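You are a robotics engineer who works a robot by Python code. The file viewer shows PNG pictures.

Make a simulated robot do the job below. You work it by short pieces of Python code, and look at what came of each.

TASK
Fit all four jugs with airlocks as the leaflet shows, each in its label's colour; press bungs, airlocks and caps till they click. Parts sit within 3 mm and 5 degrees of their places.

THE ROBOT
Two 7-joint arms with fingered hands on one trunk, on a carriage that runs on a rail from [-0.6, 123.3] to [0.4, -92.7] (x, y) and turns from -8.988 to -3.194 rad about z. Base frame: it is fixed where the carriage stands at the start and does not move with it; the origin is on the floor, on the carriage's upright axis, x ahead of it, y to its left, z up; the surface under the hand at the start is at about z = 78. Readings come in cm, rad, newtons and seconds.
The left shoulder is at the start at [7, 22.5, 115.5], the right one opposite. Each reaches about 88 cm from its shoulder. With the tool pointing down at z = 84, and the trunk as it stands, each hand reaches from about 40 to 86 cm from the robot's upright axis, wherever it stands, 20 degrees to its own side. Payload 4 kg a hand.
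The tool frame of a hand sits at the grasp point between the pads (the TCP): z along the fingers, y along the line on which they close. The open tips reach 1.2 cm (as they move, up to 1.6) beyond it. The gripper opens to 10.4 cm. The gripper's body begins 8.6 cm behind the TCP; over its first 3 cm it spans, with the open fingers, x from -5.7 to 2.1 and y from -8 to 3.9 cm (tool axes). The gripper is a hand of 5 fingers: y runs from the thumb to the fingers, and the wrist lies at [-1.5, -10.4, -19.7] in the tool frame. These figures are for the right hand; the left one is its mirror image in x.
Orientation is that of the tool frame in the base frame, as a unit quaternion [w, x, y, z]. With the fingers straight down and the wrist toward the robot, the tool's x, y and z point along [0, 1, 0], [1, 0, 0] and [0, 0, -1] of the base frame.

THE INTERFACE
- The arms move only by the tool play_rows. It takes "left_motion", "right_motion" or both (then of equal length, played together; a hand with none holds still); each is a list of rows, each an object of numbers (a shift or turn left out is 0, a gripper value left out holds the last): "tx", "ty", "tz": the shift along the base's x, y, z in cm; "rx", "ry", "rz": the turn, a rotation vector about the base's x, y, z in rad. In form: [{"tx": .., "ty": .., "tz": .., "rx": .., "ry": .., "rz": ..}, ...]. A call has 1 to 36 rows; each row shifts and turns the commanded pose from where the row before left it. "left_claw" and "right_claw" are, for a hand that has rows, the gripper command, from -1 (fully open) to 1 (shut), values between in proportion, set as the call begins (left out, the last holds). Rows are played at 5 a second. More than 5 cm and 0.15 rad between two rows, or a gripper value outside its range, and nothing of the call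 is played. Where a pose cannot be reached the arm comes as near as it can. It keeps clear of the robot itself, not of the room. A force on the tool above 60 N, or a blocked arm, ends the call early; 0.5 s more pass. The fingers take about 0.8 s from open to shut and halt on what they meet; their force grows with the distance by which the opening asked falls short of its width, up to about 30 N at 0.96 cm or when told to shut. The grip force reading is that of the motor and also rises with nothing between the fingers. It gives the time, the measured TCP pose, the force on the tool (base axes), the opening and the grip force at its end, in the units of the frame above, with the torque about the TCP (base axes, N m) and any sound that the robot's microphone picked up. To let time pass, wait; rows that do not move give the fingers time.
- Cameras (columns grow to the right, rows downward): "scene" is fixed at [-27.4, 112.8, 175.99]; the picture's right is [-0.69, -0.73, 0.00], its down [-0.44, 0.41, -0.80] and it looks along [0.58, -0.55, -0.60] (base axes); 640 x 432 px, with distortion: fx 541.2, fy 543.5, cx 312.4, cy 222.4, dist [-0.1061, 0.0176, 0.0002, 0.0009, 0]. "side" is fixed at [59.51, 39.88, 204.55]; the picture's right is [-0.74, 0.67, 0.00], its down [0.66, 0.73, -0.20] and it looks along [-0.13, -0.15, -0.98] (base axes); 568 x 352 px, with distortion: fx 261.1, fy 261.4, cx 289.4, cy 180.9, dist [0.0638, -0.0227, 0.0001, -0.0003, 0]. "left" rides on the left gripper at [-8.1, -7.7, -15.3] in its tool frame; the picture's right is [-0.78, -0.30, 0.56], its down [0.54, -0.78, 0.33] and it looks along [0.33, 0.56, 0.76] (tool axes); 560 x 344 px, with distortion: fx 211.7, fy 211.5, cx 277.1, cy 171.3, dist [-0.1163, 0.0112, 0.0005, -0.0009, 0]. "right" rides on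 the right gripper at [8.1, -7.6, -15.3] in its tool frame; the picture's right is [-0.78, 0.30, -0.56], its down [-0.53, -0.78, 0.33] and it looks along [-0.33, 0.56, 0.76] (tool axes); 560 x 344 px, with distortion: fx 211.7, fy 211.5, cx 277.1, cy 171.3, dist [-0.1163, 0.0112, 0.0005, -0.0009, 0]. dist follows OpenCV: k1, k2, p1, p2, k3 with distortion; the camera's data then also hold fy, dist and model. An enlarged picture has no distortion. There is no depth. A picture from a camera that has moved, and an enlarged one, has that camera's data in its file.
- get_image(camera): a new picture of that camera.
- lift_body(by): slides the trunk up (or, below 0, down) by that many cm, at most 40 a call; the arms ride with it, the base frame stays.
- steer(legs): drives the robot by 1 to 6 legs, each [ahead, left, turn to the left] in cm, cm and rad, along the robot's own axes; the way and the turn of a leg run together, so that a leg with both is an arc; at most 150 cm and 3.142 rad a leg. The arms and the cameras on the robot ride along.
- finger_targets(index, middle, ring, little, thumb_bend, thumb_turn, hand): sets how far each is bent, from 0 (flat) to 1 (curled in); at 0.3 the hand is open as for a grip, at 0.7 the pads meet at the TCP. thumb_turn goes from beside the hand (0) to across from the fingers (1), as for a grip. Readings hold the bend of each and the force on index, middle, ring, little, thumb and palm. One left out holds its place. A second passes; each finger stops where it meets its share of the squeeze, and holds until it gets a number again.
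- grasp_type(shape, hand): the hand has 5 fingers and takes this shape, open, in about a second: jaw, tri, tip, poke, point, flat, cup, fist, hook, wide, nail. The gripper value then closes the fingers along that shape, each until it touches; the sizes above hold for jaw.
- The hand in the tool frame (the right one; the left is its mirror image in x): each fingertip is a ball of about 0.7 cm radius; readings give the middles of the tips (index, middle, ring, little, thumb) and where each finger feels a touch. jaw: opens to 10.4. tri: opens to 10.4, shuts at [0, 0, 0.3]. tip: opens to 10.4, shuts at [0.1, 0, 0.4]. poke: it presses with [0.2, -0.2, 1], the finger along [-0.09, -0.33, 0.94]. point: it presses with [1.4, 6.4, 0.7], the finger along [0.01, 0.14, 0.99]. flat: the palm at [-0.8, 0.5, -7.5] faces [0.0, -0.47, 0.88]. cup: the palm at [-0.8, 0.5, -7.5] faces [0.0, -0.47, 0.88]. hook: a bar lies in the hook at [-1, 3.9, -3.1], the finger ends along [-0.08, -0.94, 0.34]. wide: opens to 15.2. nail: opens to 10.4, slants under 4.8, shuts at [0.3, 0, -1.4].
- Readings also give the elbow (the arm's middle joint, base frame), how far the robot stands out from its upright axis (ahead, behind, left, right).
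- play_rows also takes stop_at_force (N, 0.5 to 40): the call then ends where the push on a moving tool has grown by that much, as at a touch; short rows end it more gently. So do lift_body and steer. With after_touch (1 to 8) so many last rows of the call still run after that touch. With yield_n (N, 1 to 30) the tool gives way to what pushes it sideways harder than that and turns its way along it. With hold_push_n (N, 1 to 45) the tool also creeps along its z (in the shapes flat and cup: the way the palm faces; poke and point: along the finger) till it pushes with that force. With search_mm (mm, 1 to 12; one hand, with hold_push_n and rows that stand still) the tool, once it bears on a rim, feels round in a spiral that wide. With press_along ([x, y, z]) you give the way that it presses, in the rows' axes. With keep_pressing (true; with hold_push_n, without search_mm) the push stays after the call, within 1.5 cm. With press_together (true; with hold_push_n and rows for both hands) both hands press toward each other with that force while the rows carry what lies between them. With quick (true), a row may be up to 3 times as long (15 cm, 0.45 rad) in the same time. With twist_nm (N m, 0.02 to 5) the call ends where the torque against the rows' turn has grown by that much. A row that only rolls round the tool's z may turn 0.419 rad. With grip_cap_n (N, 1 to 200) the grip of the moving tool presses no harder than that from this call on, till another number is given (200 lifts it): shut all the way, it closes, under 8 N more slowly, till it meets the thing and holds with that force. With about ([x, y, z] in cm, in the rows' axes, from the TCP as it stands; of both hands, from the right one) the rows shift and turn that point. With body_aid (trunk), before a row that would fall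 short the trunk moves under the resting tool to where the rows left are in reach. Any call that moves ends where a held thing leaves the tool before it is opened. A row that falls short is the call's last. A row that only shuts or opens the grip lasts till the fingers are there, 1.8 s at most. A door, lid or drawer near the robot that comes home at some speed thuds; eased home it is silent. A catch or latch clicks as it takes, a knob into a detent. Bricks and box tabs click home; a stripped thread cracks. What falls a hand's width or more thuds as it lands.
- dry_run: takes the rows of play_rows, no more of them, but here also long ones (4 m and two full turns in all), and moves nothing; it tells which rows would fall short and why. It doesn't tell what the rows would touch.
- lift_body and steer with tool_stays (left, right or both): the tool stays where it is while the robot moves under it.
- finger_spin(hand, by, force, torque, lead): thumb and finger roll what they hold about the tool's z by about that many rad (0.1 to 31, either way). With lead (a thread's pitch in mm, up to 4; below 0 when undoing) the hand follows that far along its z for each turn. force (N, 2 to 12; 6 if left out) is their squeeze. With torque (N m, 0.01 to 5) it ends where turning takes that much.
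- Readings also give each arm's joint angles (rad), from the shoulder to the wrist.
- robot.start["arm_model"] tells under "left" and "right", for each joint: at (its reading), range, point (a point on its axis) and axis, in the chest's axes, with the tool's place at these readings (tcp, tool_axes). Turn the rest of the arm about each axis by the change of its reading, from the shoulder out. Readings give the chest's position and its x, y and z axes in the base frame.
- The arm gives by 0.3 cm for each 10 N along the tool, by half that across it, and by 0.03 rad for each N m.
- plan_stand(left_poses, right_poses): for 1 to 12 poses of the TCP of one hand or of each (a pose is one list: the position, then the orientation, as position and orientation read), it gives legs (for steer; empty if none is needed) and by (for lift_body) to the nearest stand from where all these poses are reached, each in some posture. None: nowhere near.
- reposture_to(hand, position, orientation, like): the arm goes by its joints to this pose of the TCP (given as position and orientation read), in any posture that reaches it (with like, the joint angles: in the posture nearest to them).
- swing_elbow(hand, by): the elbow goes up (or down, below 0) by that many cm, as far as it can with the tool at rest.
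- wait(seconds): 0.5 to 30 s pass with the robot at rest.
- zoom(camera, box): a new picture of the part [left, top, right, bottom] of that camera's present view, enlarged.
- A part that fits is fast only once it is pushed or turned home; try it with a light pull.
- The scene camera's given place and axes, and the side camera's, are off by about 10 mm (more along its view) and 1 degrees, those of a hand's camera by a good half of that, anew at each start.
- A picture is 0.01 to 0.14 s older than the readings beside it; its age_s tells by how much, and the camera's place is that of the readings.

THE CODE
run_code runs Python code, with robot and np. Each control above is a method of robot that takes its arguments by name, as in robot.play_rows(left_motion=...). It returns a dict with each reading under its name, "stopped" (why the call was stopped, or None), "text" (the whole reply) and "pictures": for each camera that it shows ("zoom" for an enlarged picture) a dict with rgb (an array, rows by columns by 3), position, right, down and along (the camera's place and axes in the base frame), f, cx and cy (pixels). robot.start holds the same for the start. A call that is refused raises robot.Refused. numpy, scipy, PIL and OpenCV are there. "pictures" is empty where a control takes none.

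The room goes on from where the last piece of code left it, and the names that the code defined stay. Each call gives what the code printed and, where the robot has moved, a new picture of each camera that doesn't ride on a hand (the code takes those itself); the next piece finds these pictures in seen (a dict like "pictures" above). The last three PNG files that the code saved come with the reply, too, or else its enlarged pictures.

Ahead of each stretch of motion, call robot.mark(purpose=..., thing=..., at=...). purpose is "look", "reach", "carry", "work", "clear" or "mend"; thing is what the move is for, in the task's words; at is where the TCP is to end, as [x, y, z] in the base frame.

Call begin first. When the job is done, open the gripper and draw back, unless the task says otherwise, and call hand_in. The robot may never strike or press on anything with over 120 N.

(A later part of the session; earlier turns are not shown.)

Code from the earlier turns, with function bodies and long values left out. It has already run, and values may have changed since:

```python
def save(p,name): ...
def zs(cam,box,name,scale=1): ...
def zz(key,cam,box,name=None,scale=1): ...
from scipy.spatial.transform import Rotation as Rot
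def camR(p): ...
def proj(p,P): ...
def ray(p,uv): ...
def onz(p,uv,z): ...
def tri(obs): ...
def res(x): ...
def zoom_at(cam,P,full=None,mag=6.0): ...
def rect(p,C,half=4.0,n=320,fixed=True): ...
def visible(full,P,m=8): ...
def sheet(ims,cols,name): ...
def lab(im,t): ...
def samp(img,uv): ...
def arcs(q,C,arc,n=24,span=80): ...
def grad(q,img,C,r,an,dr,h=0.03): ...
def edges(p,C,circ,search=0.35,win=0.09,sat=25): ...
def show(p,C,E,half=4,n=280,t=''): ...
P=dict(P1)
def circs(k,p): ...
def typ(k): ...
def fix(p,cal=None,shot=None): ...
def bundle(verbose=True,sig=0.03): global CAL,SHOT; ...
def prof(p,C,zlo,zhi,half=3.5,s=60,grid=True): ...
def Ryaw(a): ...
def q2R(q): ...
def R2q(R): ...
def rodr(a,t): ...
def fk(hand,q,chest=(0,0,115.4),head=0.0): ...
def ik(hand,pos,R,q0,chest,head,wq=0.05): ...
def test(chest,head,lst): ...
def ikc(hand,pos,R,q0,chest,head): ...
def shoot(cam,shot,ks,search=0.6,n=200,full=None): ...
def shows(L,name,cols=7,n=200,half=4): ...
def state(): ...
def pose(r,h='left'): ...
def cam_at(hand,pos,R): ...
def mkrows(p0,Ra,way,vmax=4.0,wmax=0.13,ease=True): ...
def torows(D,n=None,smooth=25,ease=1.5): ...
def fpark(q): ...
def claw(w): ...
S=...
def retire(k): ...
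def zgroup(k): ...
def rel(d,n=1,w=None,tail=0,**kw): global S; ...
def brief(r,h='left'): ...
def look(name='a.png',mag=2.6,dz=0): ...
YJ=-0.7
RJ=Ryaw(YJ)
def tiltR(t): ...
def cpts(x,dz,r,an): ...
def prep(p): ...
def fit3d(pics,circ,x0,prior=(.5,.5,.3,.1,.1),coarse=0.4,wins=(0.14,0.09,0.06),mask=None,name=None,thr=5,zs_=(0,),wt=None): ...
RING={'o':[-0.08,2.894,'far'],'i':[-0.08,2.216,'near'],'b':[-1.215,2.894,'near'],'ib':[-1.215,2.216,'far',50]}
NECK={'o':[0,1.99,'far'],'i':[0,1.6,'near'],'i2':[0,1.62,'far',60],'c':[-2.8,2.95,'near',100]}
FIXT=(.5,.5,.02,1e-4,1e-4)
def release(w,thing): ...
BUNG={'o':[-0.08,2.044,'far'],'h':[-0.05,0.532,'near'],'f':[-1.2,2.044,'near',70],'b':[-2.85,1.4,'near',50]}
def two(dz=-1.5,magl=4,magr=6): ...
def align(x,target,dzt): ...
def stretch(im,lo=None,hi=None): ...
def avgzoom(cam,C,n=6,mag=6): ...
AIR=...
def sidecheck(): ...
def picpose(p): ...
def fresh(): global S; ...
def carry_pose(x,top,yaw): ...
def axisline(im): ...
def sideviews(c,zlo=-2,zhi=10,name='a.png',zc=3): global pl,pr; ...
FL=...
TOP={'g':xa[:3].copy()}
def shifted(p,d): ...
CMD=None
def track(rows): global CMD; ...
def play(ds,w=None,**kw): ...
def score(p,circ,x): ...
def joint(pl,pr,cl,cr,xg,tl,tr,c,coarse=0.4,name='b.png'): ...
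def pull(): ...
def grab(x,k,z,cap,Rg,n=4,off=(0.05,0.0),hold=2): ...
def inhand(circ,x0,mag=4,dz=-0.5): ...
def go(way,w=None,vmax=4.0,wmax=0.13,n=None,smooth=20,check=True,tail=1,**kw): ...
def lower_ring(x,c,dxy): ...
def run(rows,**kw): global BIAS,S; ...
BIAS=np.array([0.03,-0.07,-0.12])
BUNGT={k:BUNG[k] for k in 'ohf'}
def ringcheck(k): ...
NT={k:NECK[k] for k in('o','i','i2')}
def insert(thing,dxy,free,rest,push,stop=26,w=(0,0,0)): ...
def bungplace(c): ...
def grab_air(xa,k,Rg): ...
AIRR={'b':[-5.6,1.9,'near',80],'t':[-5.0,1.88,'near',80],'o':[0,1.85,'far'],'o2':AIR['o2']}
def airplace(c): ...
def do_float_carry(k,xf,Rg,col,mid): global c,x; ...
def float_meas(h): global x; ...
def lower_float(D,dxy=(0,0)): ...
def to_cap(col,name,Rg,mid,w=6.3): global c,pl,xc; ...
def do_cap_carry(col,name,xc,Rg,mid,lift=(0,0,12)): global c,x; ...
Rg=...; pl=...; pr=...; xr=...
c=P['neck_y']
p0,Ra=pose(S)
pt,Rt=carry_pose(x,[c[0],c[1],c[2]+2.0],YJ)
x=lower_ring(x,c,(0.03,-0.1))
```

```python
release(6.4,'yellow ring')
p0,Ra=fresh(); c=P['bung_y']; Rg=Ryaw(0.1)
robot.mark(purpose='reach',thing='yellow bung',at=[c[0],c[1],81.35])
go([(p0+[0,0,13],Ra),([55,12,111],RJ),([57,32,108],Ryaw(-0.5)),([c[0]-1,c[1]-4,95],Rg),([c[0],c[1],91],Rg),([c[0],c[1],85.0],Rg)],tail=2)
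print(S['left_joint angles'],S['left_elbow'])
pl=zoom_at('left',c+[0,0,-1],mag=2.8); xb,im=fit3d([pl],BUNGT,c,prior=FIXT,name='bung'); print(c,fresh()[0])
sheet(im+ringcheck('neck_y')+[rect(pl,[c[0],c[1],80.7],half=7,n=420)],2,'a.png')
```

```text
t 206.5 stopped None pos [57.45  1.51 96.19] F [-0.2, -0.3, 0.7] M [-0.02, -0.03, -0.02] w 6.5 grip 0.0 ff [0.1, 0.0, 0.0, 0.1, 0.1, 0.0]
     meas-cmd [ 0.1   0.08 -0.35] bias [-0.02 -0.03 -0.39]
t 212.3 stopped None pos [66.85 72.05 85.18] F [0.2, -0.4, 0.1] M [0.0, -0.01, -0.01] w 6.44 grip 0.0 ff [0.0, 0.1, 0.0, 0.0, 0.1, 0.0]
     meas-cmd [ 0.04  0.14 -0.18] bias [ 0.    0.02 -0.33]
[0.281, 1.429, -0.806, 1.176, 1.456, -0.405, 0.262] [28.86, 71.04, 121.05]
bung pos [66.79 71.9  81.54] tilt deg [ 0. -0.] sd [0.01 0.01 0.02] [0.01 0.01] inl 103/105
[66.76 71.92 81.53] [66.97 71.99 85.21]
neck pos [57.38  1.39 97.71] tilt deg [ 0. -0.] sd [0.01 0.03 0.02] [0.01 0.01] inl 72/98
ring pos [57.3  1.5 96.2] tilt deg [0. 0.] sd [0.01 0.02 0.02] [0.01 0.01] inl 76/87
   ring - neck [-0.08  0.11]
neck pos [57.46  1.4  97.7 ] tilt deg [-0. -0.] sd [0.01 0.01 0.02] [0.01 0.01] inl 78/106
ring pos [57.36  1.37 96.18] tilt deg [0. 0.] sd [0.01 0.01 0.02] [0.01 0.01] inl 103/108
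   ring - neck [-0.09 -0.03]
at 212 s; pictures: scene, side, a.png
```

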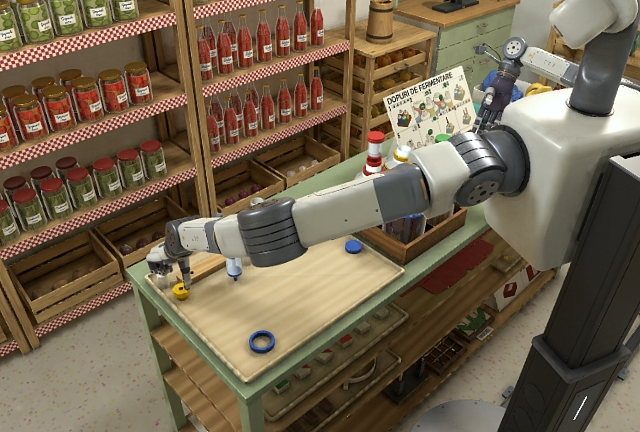

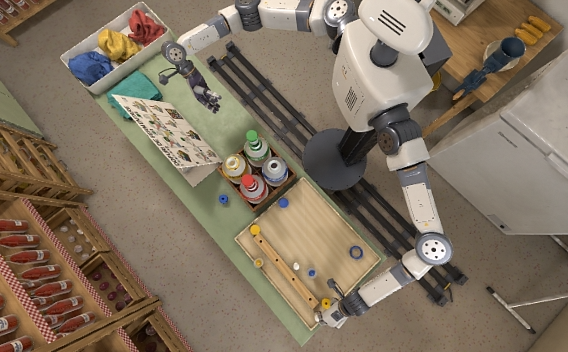

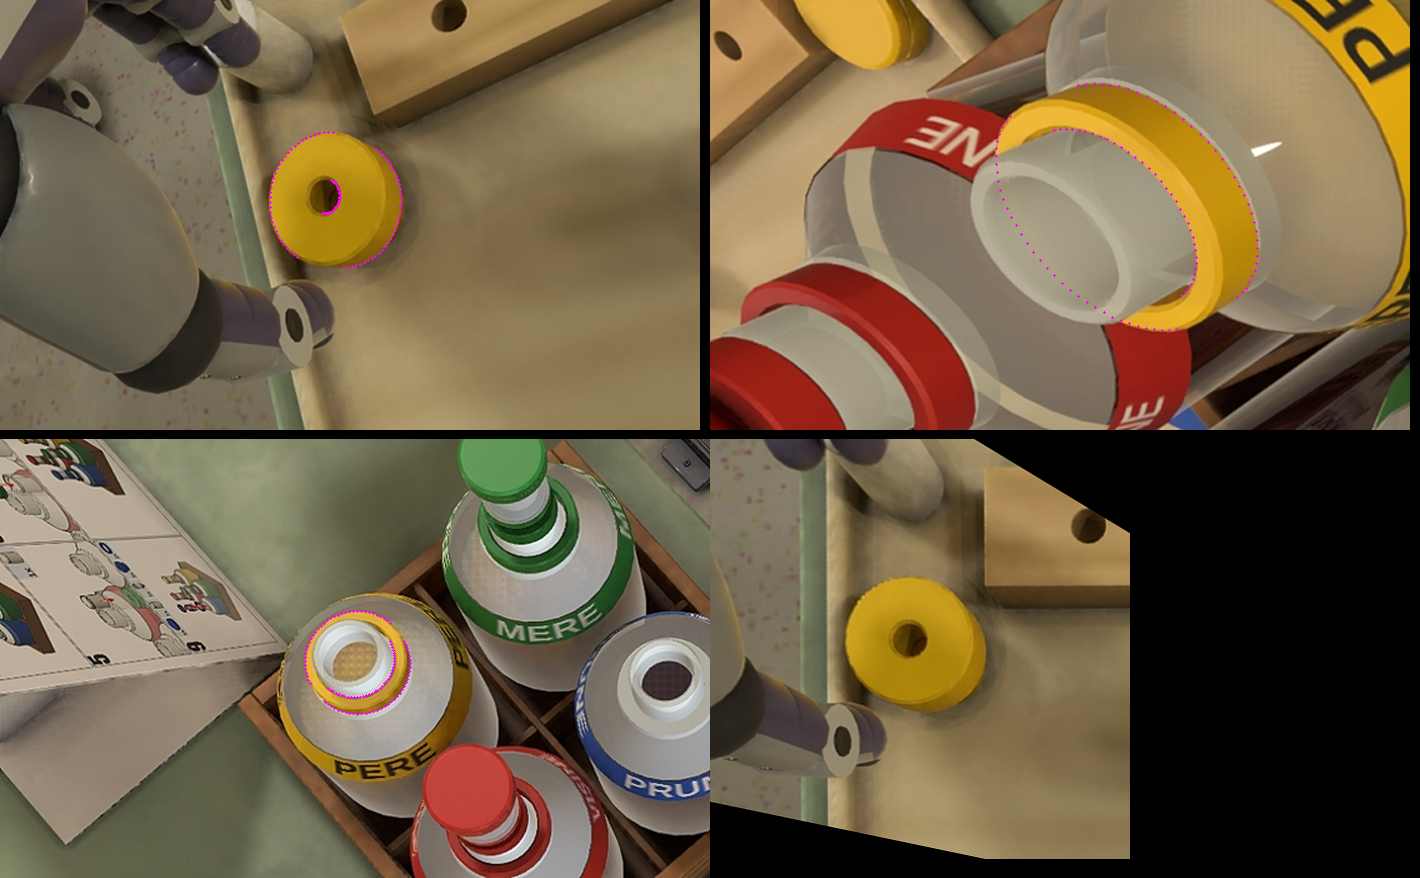

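```python
def grab(x,k,z,cap,Rg,n=4,off=(0.05,0.0),hold=2,w0=None):
    t=np.array(x[:3]) if np.linalg.norm(x[:2]-P[k][:2])>0.35 else (np.array(x[:3])+P[k])/2
    pf,Ra=fresh(); p0=0.6*(CMD[0]+BIAS)+0.4*pf
    d=np.array([t[0],t[1],z])-Rg@np.array([off[0],off[1],0])-p0; w=Rot.from_matrix(Rg@Ra.T).as_rotvec()
    if np.linalg.norm(w)<0.02: w=w*0
    fr=np.array({3:[.35,.45,.2],4:[.22,.36,.28,.14],5:[.15,.27,.28,.2,.1]}[n]); fl=np.r_[.6,.4,np.zeros(n-2)]
    play([np.r_[d[:2]*a,d[2]*b,w*a] for a,b in zip(fl,fr)],w=w0)
    assert max(S['left_finger forces'])<1.5 or z<80.2, 'a finger touches something'
    play([(0,0,0)]*hold,w=0,grip_cap_n=cap); print(S['left_fingertips']); retire(k)
grab(xb,'bung_y',81.35,30,Rg,n=5,w0=5.4); x=inhand(BUNGT,xb,dz=-1)
assert S['left_finger_force']>15 and 2.2<S['left_width']<4.2
c=P['neck_y']; c[:2]=[57.45,1.40]; x[3:]*=0.5; p0,Ra=pose(S)
pt,Rt=carry_pose(x,[c[0],c[1],c[2]+3.6],YJ); print(pt)
robot.mark(purpose='carry',thing='yellow bung',at=[pt[0],pt[1],98.8])
go([(p0+[0,0,13],Ra),([57,36,108],Ryaw(-0.45)),([53,19,111.5],RJ),([54.5,7,111.5],Rt),(pt+[0,0,9],Rt),(pt,Rt)],tail=2)
print(S['left_joint angles'],S['left_elbow'])
sideviews(c,zlo=-4,zhi=5,zc=1)
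x=joint(pl,pr,BUNGT,BUNG,[c[0],c[1],c[2]+3.5],{'i':NECK['i'],'o':[0,1.99,'near',80]},NT,c)
```

```text
t 213.7 stopped None pos [66.64 71.84 81.13] F [0.5, -0.2, -0.6] M [0.05, 0.0, 0.01] w 5.35 grip 0.1 ff [0.1, 0.0, 0.1, 0.0, 0.1, 0.1]
     meas-cmd [-0.08  0.02 -0.48] bias [-0.02  0.02 -0.37]
t 215.3 stopped None pos [66.66 71.88 81.16] F [-0.3, -0.3, 0.4] M [-0.02, 0.02, 0.01] w 3.06 grip 20.7 ff [10.6, 8.2, 0.0, 0.0, 19.3, 0.0]
     meas-cmd [-0.06  0.06 -0.45] bias [-0.02  0.02 -0.37]
[[-0.86, 2.15, 0.35], [0.84, 2.18, 0.32], [2.6, -0.76, -5.74], [3.57, -0.77, -6.46], [0.0, -2.56, 0.34]]
held pos [66.78 72.07 81.57] tilt deg [2.46 0.48] sd [0.02 0.02 0.04] [0.75 0.85] inl 89/96
in hand [ 0.11  0.08 -0.33]
[ 57.32   1.37 100.97]
t 221.0 stopped None pos [ 57.33   1.32 100.91] F [-0.5, 0.5, -0.2] M [-0.02, 0.01, 0.0] w 2.63 grip 29.6 ff [16.3, 14.0, 0.1, 0.1, 28.1, 0.0]
     meas-cmd [-0.01  0.01 -0.44] bias [-0.02  0.02 -0.39]
[1.014, 0.316, -0.991, 1.632, 0.632, -1.424, 0.668] [44.04, 39.12, 110.15]
slope 0.696
slope 1.704
target L pos [57.52  1.35 97.7 ] tilt deg [-0. -0.] sd [0.01 0.01 0.02] [0.01 0.01] inl 45/57
target R pos [57.39  1.38 97.7 ] tilt deg [ 0. -0.] sd [0.01 0.03 0.02] [0.01 0.01] inl 58/74
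part L pos [ 57.43   1.57 101.29] tilt deg [ 0.34 -0.69] sd [0.04 0.01 0.05] [0.77 0.65] inl 89/93
   along ray 0.10, side 0.00
part L+R pos [ 57.5    1.56 101.2 ] tilt deg [ 1.86 -0.97] sd [0.01 0.01 0.01] [0.35 0.42] inl 151/203
offset of top [0.05 0.16] height 3.5
at 221 s; pictures: scene, side, c.png, a.png, b.png
```

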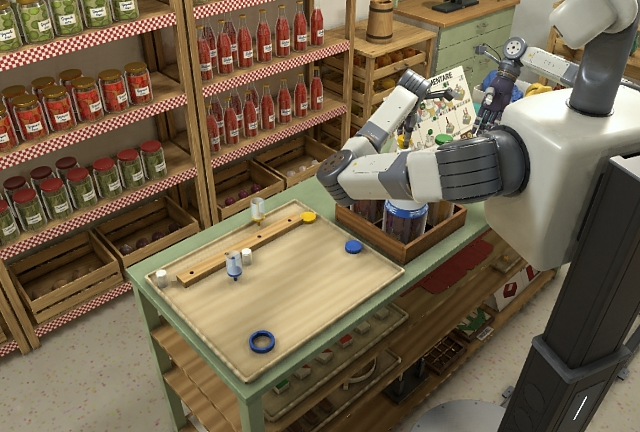

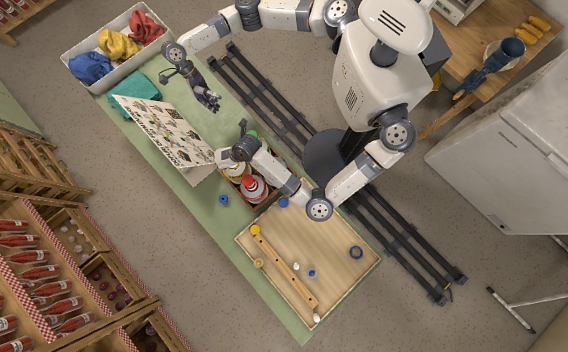

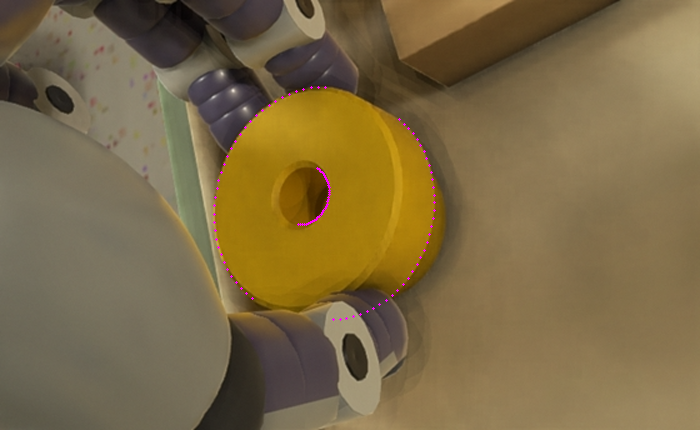

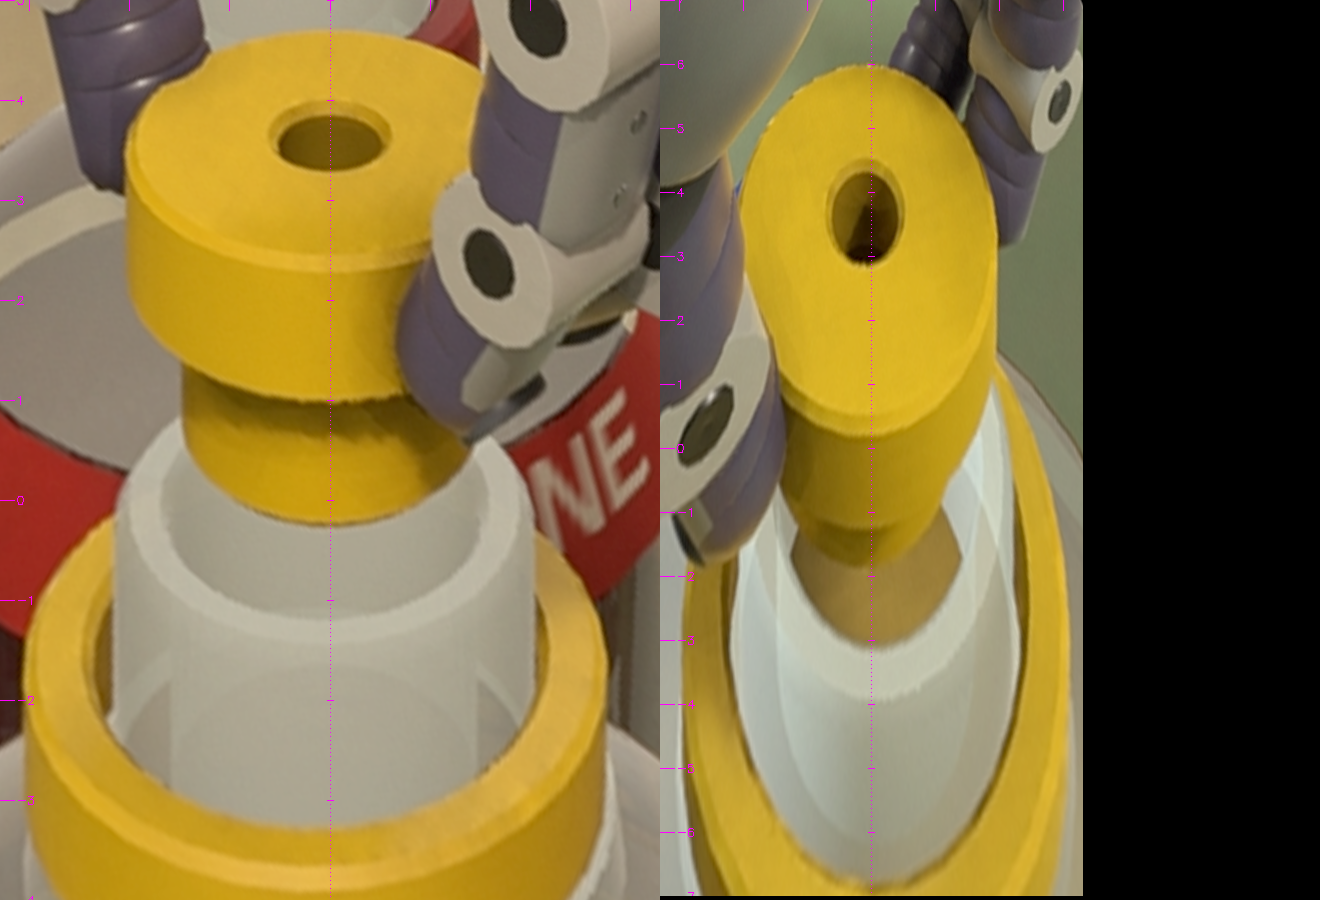

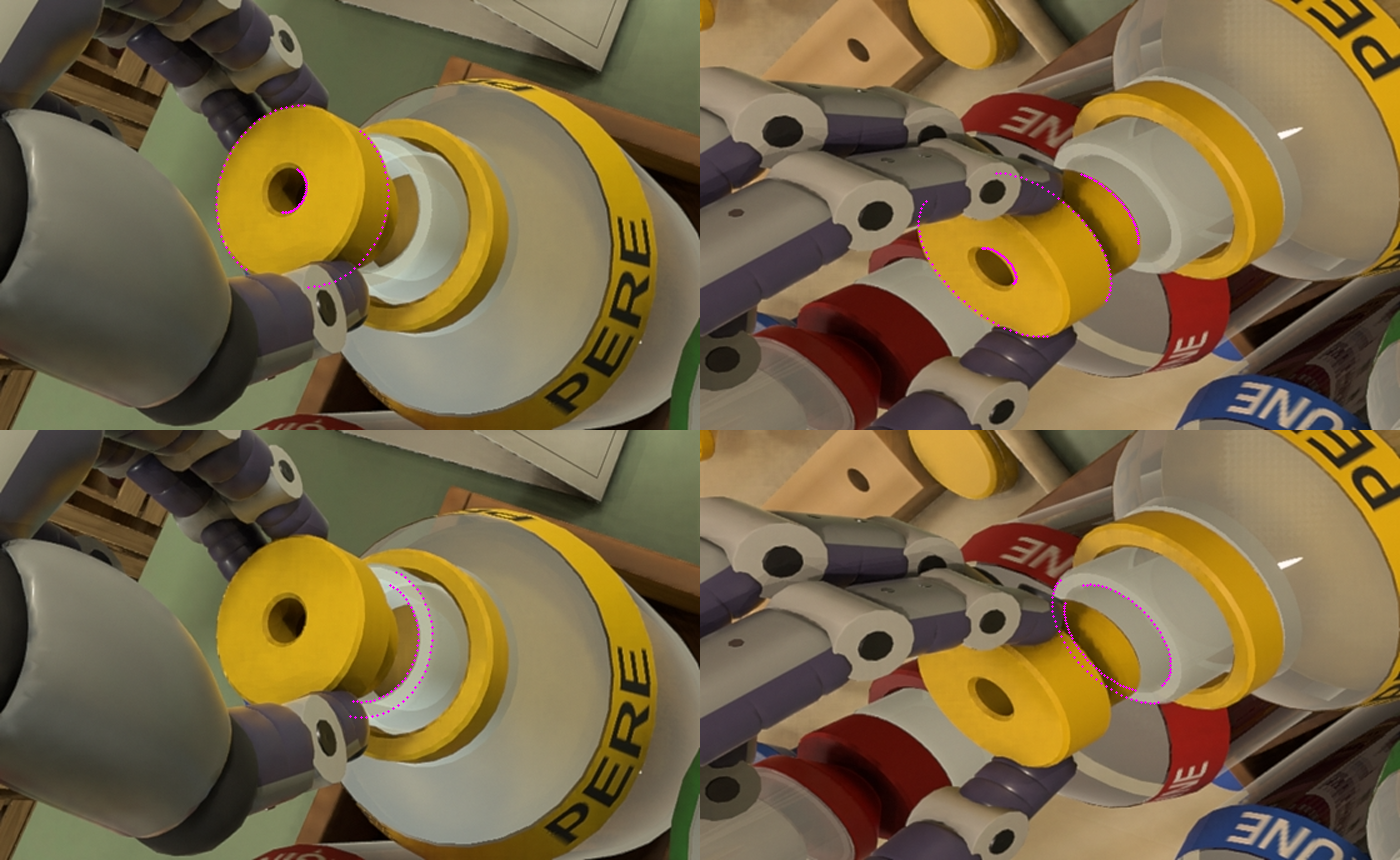

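```python
ok=insert('yellow bung',(-0.06,-0.18),1.2,0.92,22); print(ok)
sideviews(c,zlo=-4,zhi=4,zc=0)
```

```text
t 222.6 stopped None pos [57.29  1.14 99.9 ] F [2.0, -0.7, 2.1] M [0.03, -0.03, 0.01] w 2.63 grip 29.9 ff [16.6, 14.9, 0.0, 0.1, 28.1, 0.1]
     meas-cmd [ 0.01  0.01 -0.25] bias [-0.02  0.02 -0.39]
t 225.8 stopped None pos [57.28  1.23 98.81] F [0.8, 1.3, 17.3] M [0.06, 0.08, 0.0] w 2.68 grip 30.0 ff [16.2, 16.1, 0.0, 0.0, 31.0, 0.1]
   >> heard: snap
     meas-cmd [0.   0.1  0.95] bias [-0.02  0.02 -0.39]
True
slope 0.705
slope 1.472
at 226 s; pictures: scene, side, a.png
```

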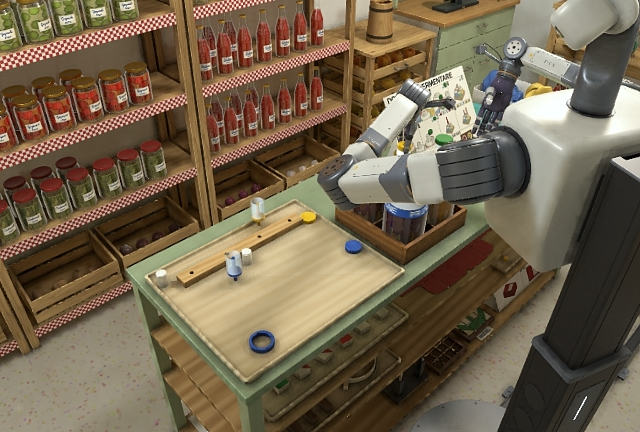

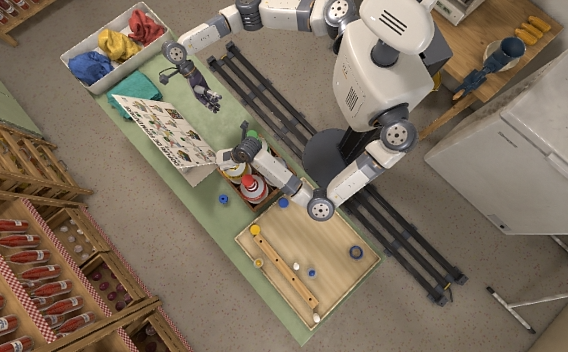

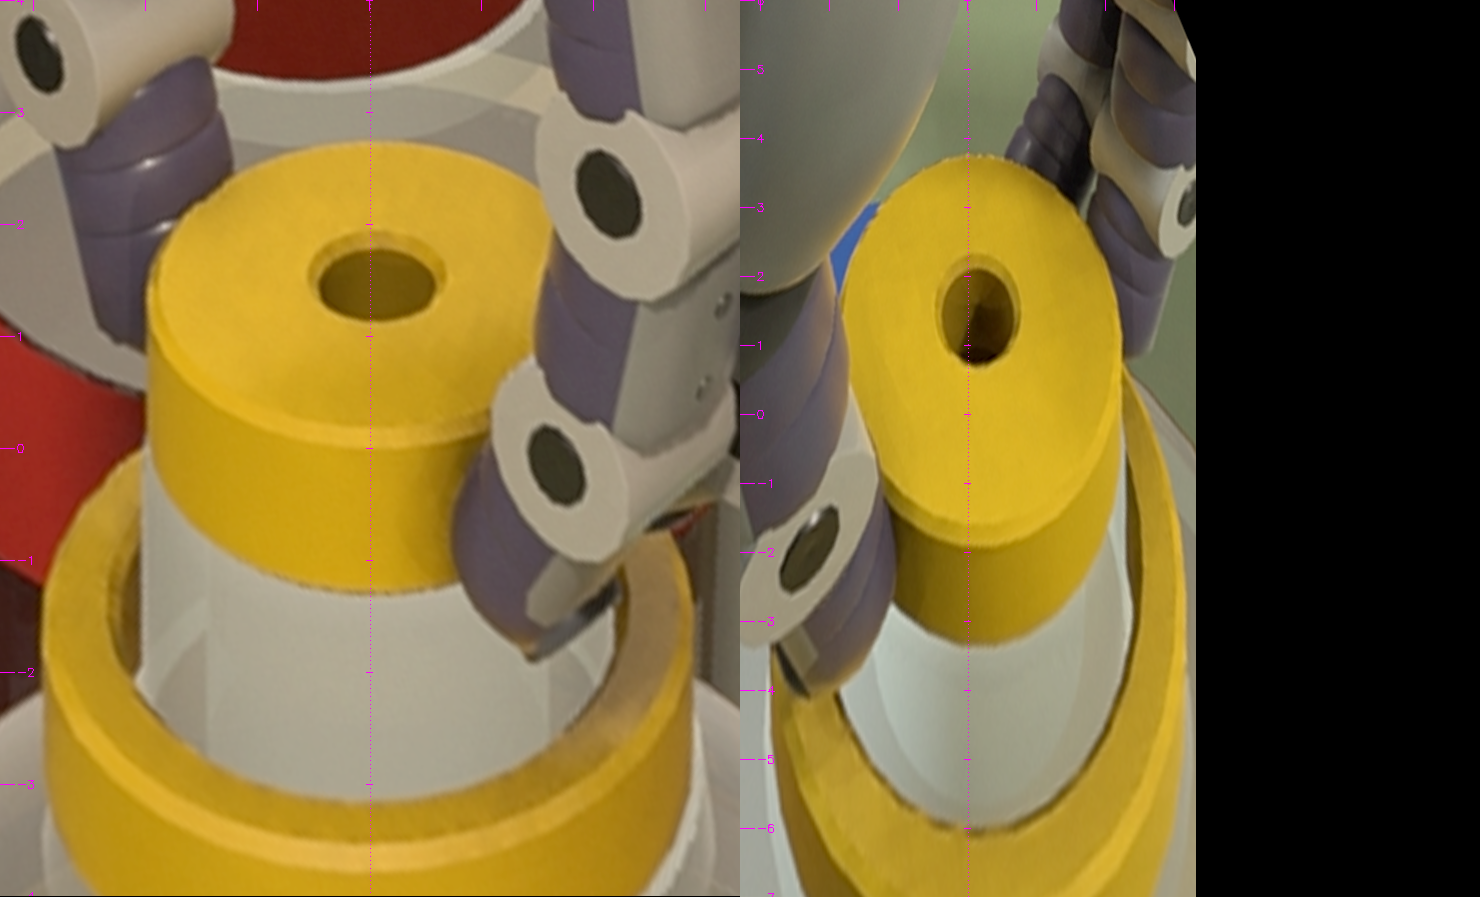

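```python
if pull():
    release(6.4,'yellow bung')
    p0,Ra=fresh(); c=P['air_y']; Rg=Ryaw(-0.45)
    robot.mark(purpose='reach',thing='yellow airlock',at=[c[0],c[1],84.5])
    go([(p0+[0,0,11],Ra),([63,11,111],RJ),([72,29,104],Ryaw(-0.55)),([c[0],c[1]-1,96],Rg),([c[0],c[1],94],Rg),([c[0],c[1],89.4],Rg)],tail=2)
    print(S['left_joint angles'],S['left_elbow'])
    pl=zoom_at('left',c+[0,0,-3],mag=4); xa,im=fit3d([pl],AIR,c,prior=FIXT,name='air'); print(c,fresh()[0])
    xB,im2=bungplace(P['neck_y']); sheet(im+im2,2,'a.png')
```

```text
t 227.8 stopped None pos [57.38  1.18 98.92] F [0.5, 0.5, -4.0] M [0.0, -0.01, 0.0] w 2.64 grip 29.5 ff [16.0, 14.2, 0.0, 0.0, 28.1, 0.0]
     meas-cmd [ 0.1   0.05 -0.37] bias [-0.02  0.02 -0.39]
pull holds 0.11
t 229.3 stopped None pos [57.36  1.18 99.09] F [-0.1, 0.2, 0.0] M [0.03, 0.01, -0.02] w 6.31 grip 0.1 ff [0.0, 0.0, 0.1, 0.0, 0.0, 0.0]
     meas-cmd [ 0.08  0.05 -0.2 ] bias [-0.02  0.02 -0.39]
t 233.4 stopped None pos [77.31 39.8  89.37] F [-0.8, 0.3, -0.2] M [0.0, 0.0, -0.01] w 6.31 grip 0.2 ff [0.1, 0.0, 0.0, 0.0, 0.1, 0.0]
     meas-cmd [-0.02  0.06 -0.38] bias [-0.02  0.03 -0.39]
[0.738, 0.84, -0.648, 1.161, 1.028, -0.916, -0.024] [39.11, 57.55, 110.3]
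air pos [77.21 39.68 87.  ] tilt deg [-0.  0.] sd [0.01 0.01 0.02] [0.01 0.01] inl 170/186
[77.33 39.77 86.99] [77.2  39.83 89.24]
bung R+side pos [57.47  1.4  99.04] tilt deg [ 0.22 -0.53] sd [0.01 0.01 0.01] [0.33 0.46] inl 124/157
at 233 s; pictures: scene, side, a.png
```

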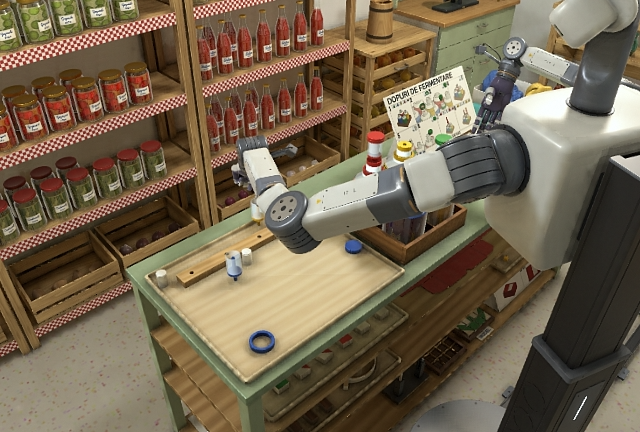

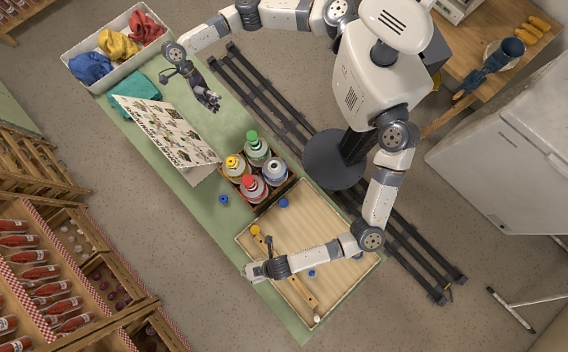

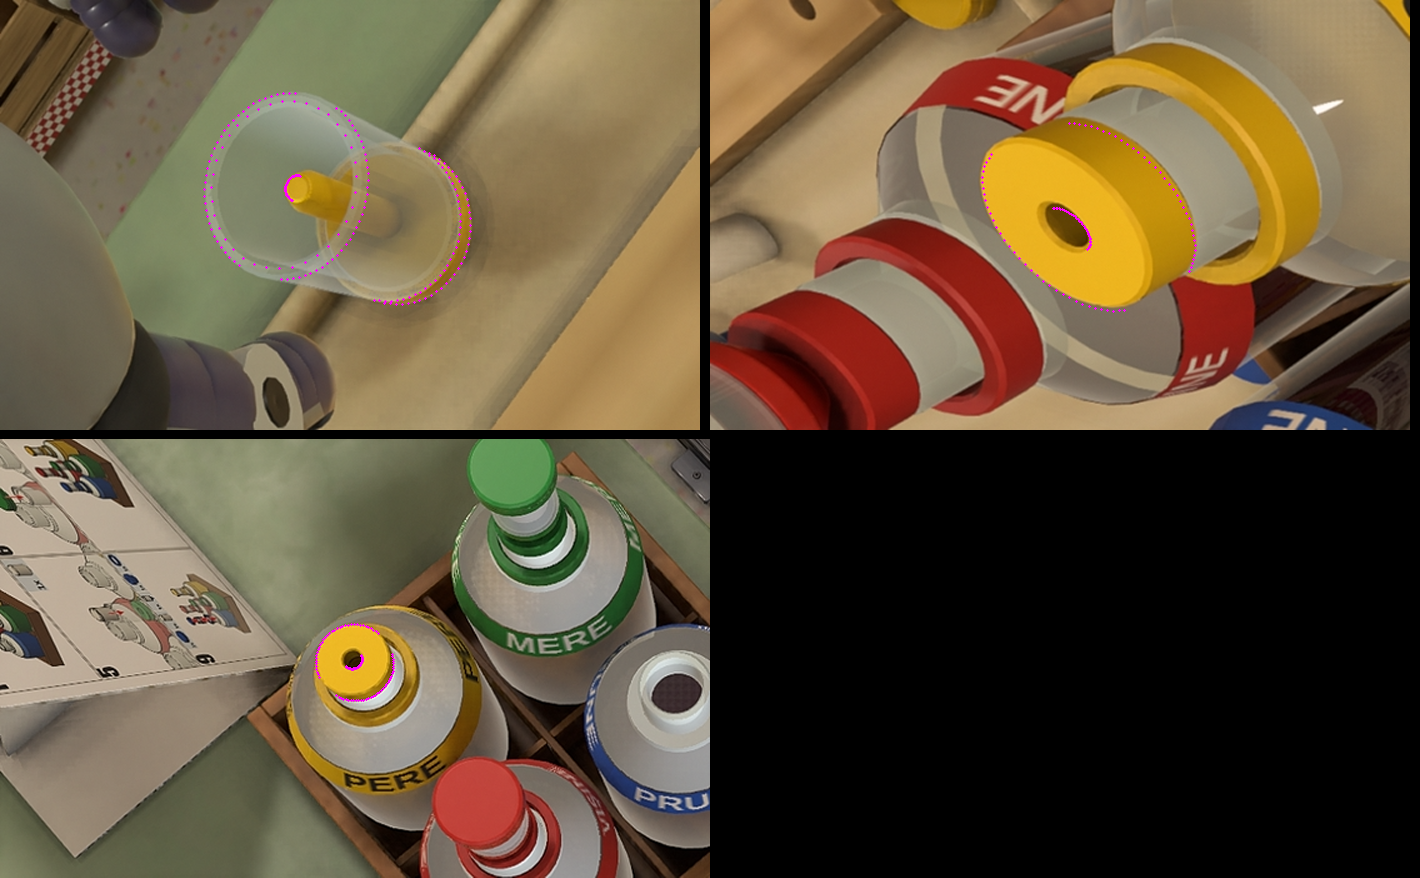

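```python
x=grab_air(xa,'air_y',Rg)
assert S['left_finger_force']>10 and 2.0<S['left_width']<3.9 and np.abs(x[3:]).max()<0.12
c=np.array([xB[0],xB[1],99.08]); p0,Ra=pose(S)
pt,Rt=carry_pose(x,[c[0],c[1],c[2]+0.7+8.36],YJ); print(pt)
robot.mark(purpose='carry',thing='yellow airlock',at=[pt[0],pt[1],pt[2]-2.3])
go([(p0+[-0.3,0,11],Ra),([71,22,109],Ryaw(-0.6)),([65,6,111.5],Rt),(pt+[0,0,5],Rt),(pt,Rt)],tail=2)
print(S['left_joint angles'],S['left_elbow'])
sideviews(c,zlo=-2,zhi=10,zc=3.6)
x=joint(pl,pr,AIR,AIRR,[c[0],c[1],c[2]+9.06],{'f':BUNG['f'],'t':[0,1.9,'near',70]},BUNGT,c)
print('tip offset',cpts(x,-8.36,0,np.array([0.]))[0]-c)
```

```text
t 234.8 stopped None pos [77.27 39.71 84.67] F [0.3, -1.1, -0.5] M [-0.01, 0.03, -0.02] w 6.31 grip 0.0 ff [0.1, 0.0, 0.0, 0.0, 0.1, 0.0]
     meas-cmd [-0.04  0.08 -0.27] bias [-0.03  0.04 -0.35]
t 236.5 stopped None pos [77.27 39.73 84.7 ] F [-0.6, -0.3, -0.3] M [-0.01, 0.04, -0.03] w 3.34 grip 3.5 ff [1.9, 1.2, 0.0, 0.0, 2.9, 0.0]
     meas-cmd [-0.04  0.1  -0.24] bias [-0.03  0.04 -0.35]
[[-0.86, 2.14, 0.44], [0.88, 2.03, 0.39], [2.53, -0.71, -5.61], [3.54, -0.84, -6.25], [0.06, -2.75, 0.4]]
t 237.4 stopped None pos [77.27 39.73 84.71] F [0.0, 0.2, -0.3] M [0.02, 0.02, -0.01] w 2.72 grip 19.7 ff [10.6, 7.9, 0.0, 0.1, 18.4, 0.0]
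     meas-cmd [-0.04  0.1  -0.23] bias [-0.03  0.04 -0.35]
[[-0.9, 2.08, 0.41], [0.9, 1.91, 0.27], [2.58, -0.68, -6.27], [3.74, -0.66, -6.91], [0.12, -2.47, 0.33]]
held pos [77.44 39.54 87.04] tilt deg [1.08 0.11] sd [0.02 0.01 0.03] [0.17 0.17] inl 162/177
in hand [-0.12  0.14 -2.28]
[ 57.42   1.52 105.85]
t 241.7 stopped None pos [ 57.51   1.48 105.79] F [0.1, -0.4, 0.1] M [0.01, 0.01, 0.01] w 2.56 grip 19.2 ff [11.2, 6.6, 0.0, 0.0, 17.9, 0.0]
     meas-cmd [ 0.08  0.01 -0.37] bias [ 0.01  0.03 -0.36]
[1.08, 0.312, -0.948, 1.658, 0.688, -1.496, 0.663] [44.99, 38.5, 112.29]
slope 0.645
slope 2.033
target L pos [57.52  1.42 99.08] tilt deg [-0. -0.] sd [0.01 0.01 0.02] [0.01 0.01] inl 55/59
target R pos [57.58  1.23 99.09] tilt deg [ 0. -0.] sd [0.01 0.03 0.02] [0.01 0.01] inl 75/104
part L pos [ 57.42   1.38 108.07] tilt deg [-0.54  0.99] sd [0.03 0.01 0.03] [0.19 0.18] inl 140/166
   along ray 0.14, side 0.00
part L+R pos [ 57.49   1.37 107.97] tilt deg [-1.05  0.78] sd [0.01 0.01 0.01] [0.16 0.14] inl 204/271
offset of top [ 0.02 -0.02] height 8.89
tip offset [-0.1  -0.18  0.53]
at 242 s; pictures: scene, side, c.png, a.png, b.png
```

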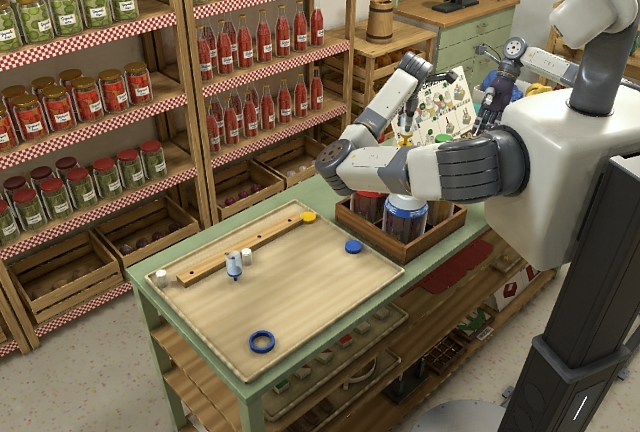

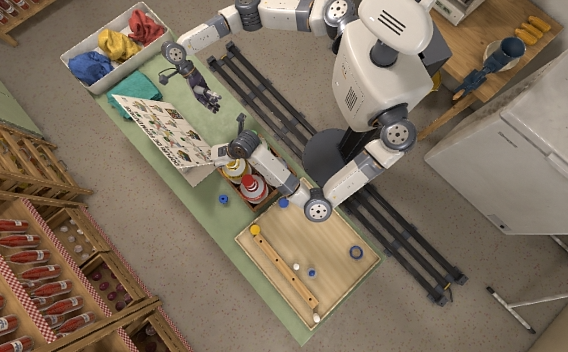

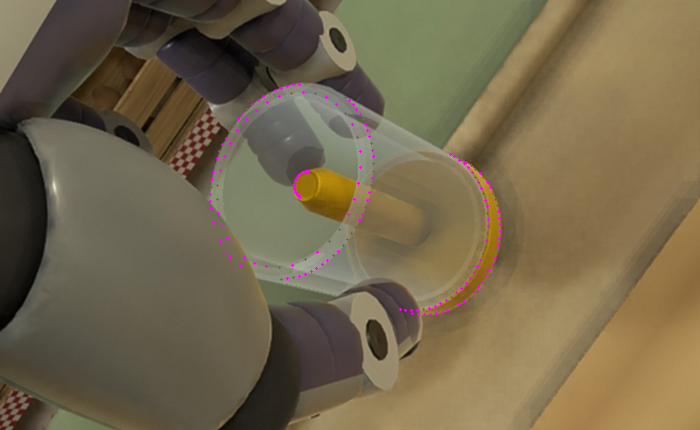

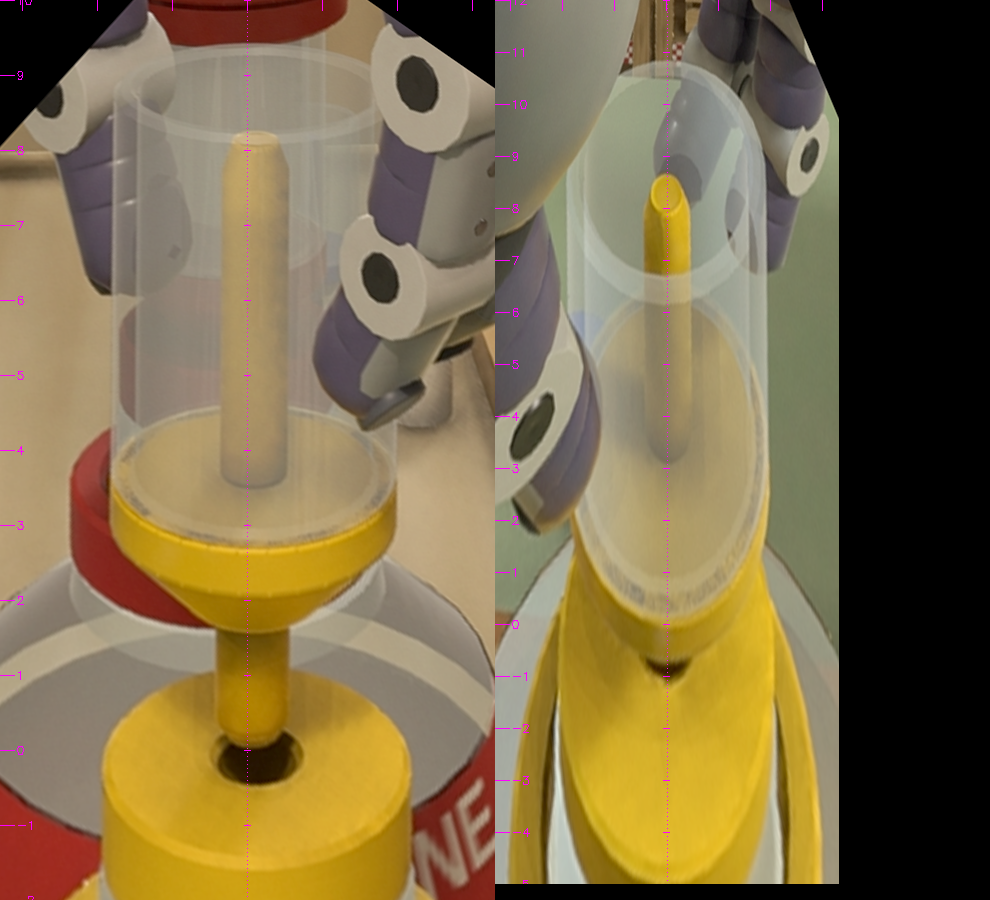

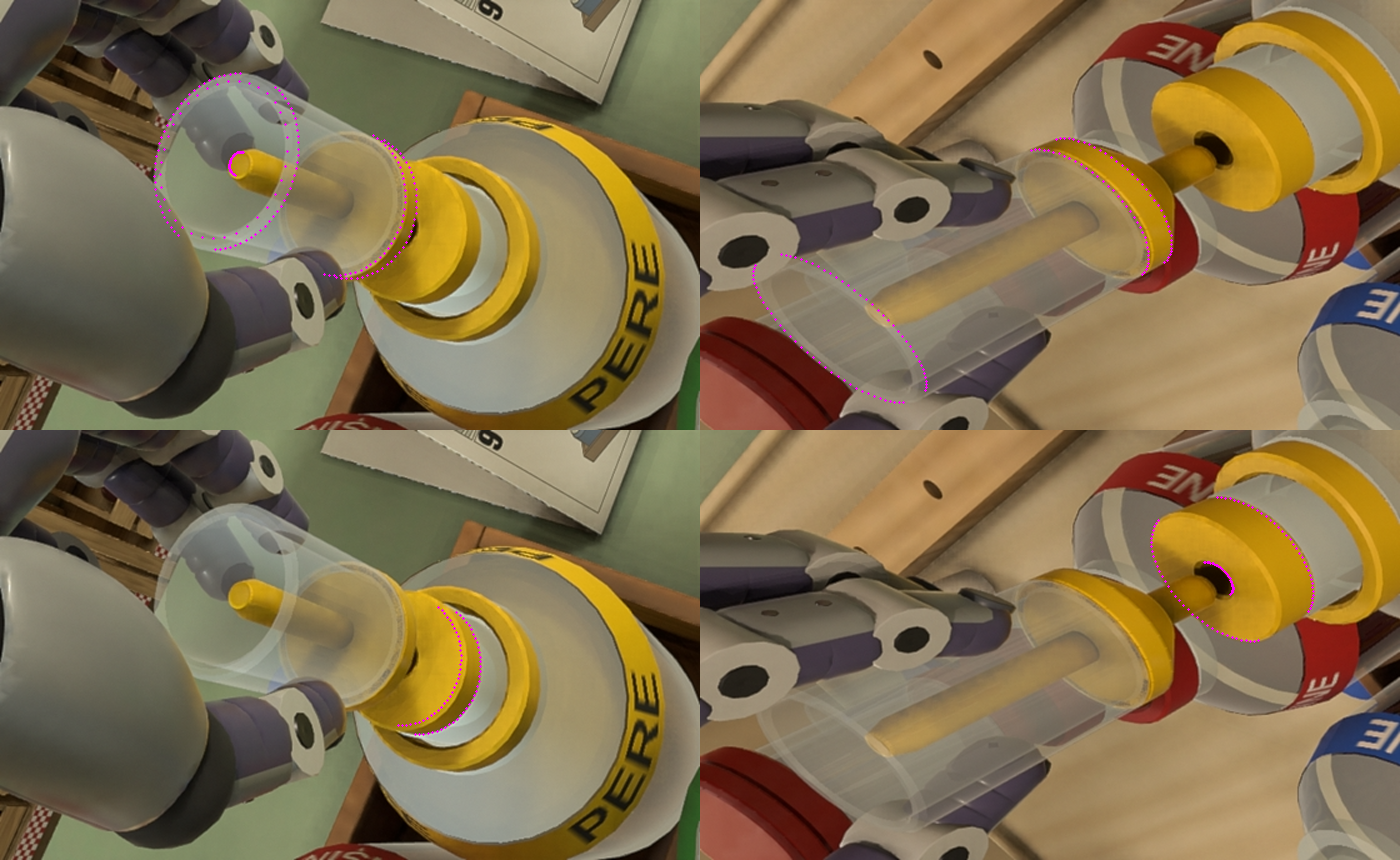

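```python
ok=insert('yellow airlock',(0.06,0.09),1.45,0.7,19,stop=22); print(ok)
sideviews(c,zlo=-2,zhi=9,zc=3)
```

```text
t 243.5 stopped None pos [ 57.51   1.61 104.36] F [0.6, -0.9, 0.0] M [0.0, -0.02, -0.03] w 2.55 grip 19.8 ff [11.0, 7.4, 0.0, 0.0, 18.0, 0.0]
     meas-cmd [ 0.02  0.05 -0.35] bias [ 0.01  0.04 -0.35]
t 246.0 stopped None pos [ 57.49   1.6  103.48] F [1.1, -0.2, 15.2] M [0.0, -0.06, 0.02] w 2.52 grip 28.3 ff [17.2, 14.6, 0.0, 0.0, 26.5, 0.0]
   >> heard: snap
     meas-cmd [0.   0.04 0.65] bias [ 0.01  0.04 -0.35]
True
slope 0.652
slope 1.78
at 246 s; pictures: scene, side, a.png
```

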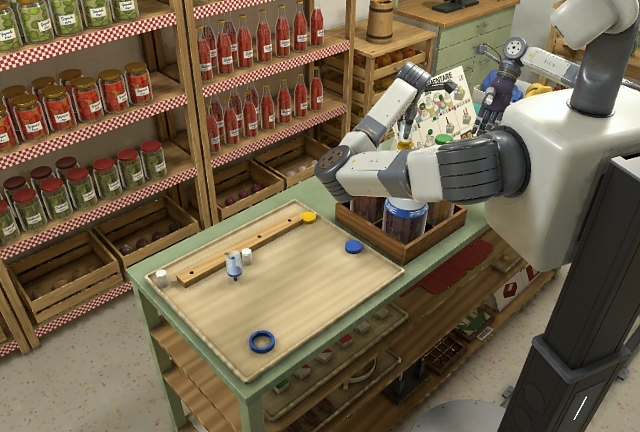

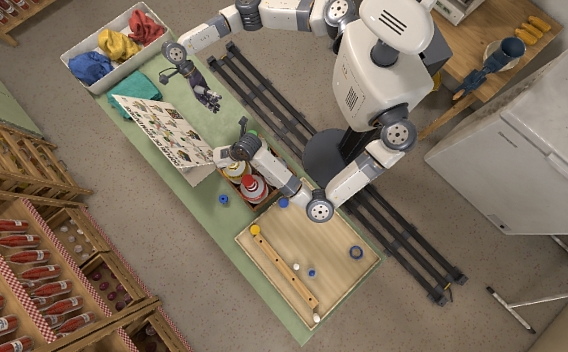

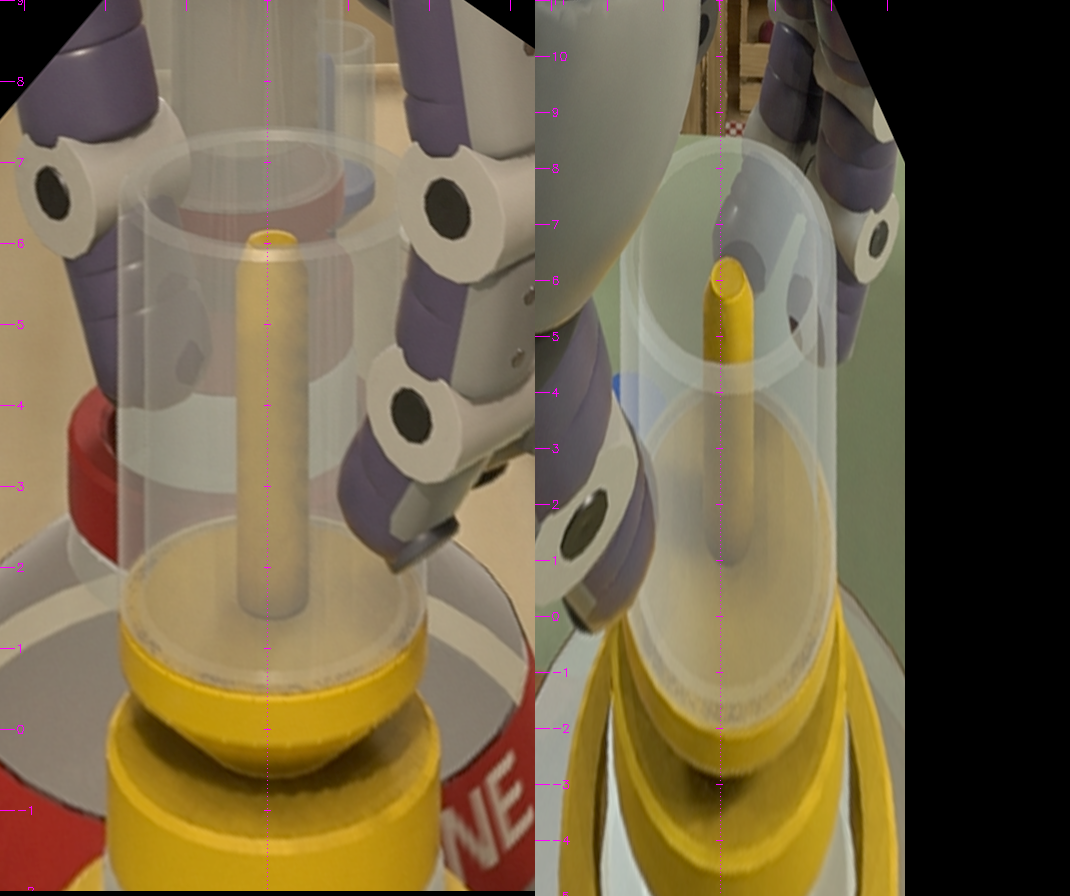

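```python
cj=c.copy()
if pull():
    release(5.2,'yellow airlock')
    p0,Ra=fresh(); c=P['fl1']; Rg=Ryaw(0.35)
    robot.mark(purpose='reach',thing='float',at=[c[0],c[1],82.5])
    go([(p0+[0,0,7.5],Ra),([61,16,111.5],Ryaw(-0.6)),([66,42,105],Ryaw(-0.2)),([c[0]-0.5,c[1]-4,94],Rg),([c[0],c[1],90.5],Rg),([c[0],c[1],85.2],Rg)],tail=2)
    print(S['left_joint angles'],S['left_elbow'])
    pl=zoom_at('left',c+[0,0,-1.5],mag=4); xf,im=fit3d([pl],FL,c,prior=FIXT,name='float'); print(c,fresh()[0])
    xA,im2=airplace(cj); TOP['y']=xA[:3].copy(); sheet(im+im2,2,'a.png')
```

```text
t 247.8 stopped None pos [ 57.61   1.57 103.71] F [-0.6, -2.7, -4.9] M [-0.01, -0.07, -0.01] w 2.51 grip 28.2 ff [16.3, 12.8, 0.0, 0.1, 22.5, 0.0]
     meas-cmd [ 0.12  0.01 -0.41] bias [ 0.01  0.04 -0.35]
pull holds 0.23
t 250.6 stopped None pos [ 57.57   1.62 103.71] F [0.5, 0.0, -0.1] M [0.0, 0.0, 0.0] w 5.25 grip 0.1 ff [0.1, 0.0, 0.0, 0.1, 0.1, 0.0]
     meas-cmd [ 0.08  0.06 -0.41] bias [ 0.01  0.04 -0.35]
t 256.1 stopped None pos [73.23 73.15 85.29] F [0.0, 0.4, 0.0] M [0.01, 0.01, -0.01] w 5.22 grip 0.0 ff [0.1, 0.0, 0.1, 0.0, 0.0, 0.0]
     meas-cmd [-0.17 -0.1  -0.31] bias [-0.04 -0.   -0.34]
[0.457, 1.155, -0.553, 0.897, 1.047, -0.688, 0.422] [32.52, 66.89, 114.1]
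float pos [73.71 73.39 82.6 ] tilt deg [-0. -0.] sd [0.01 0.01 0.02] [0.01 0.01] inl 65/69
[73.37 73.28 82.6 ] [73.11 73.2  85.28]
air R+side pos [ 57.46   1.48 105.91] tilt deg [-1.39  0.46] sd [0.01 0.01 0.01] [0.2  0.21] inl 148/186
at 256 s; pictures: scene, side, a.png
```

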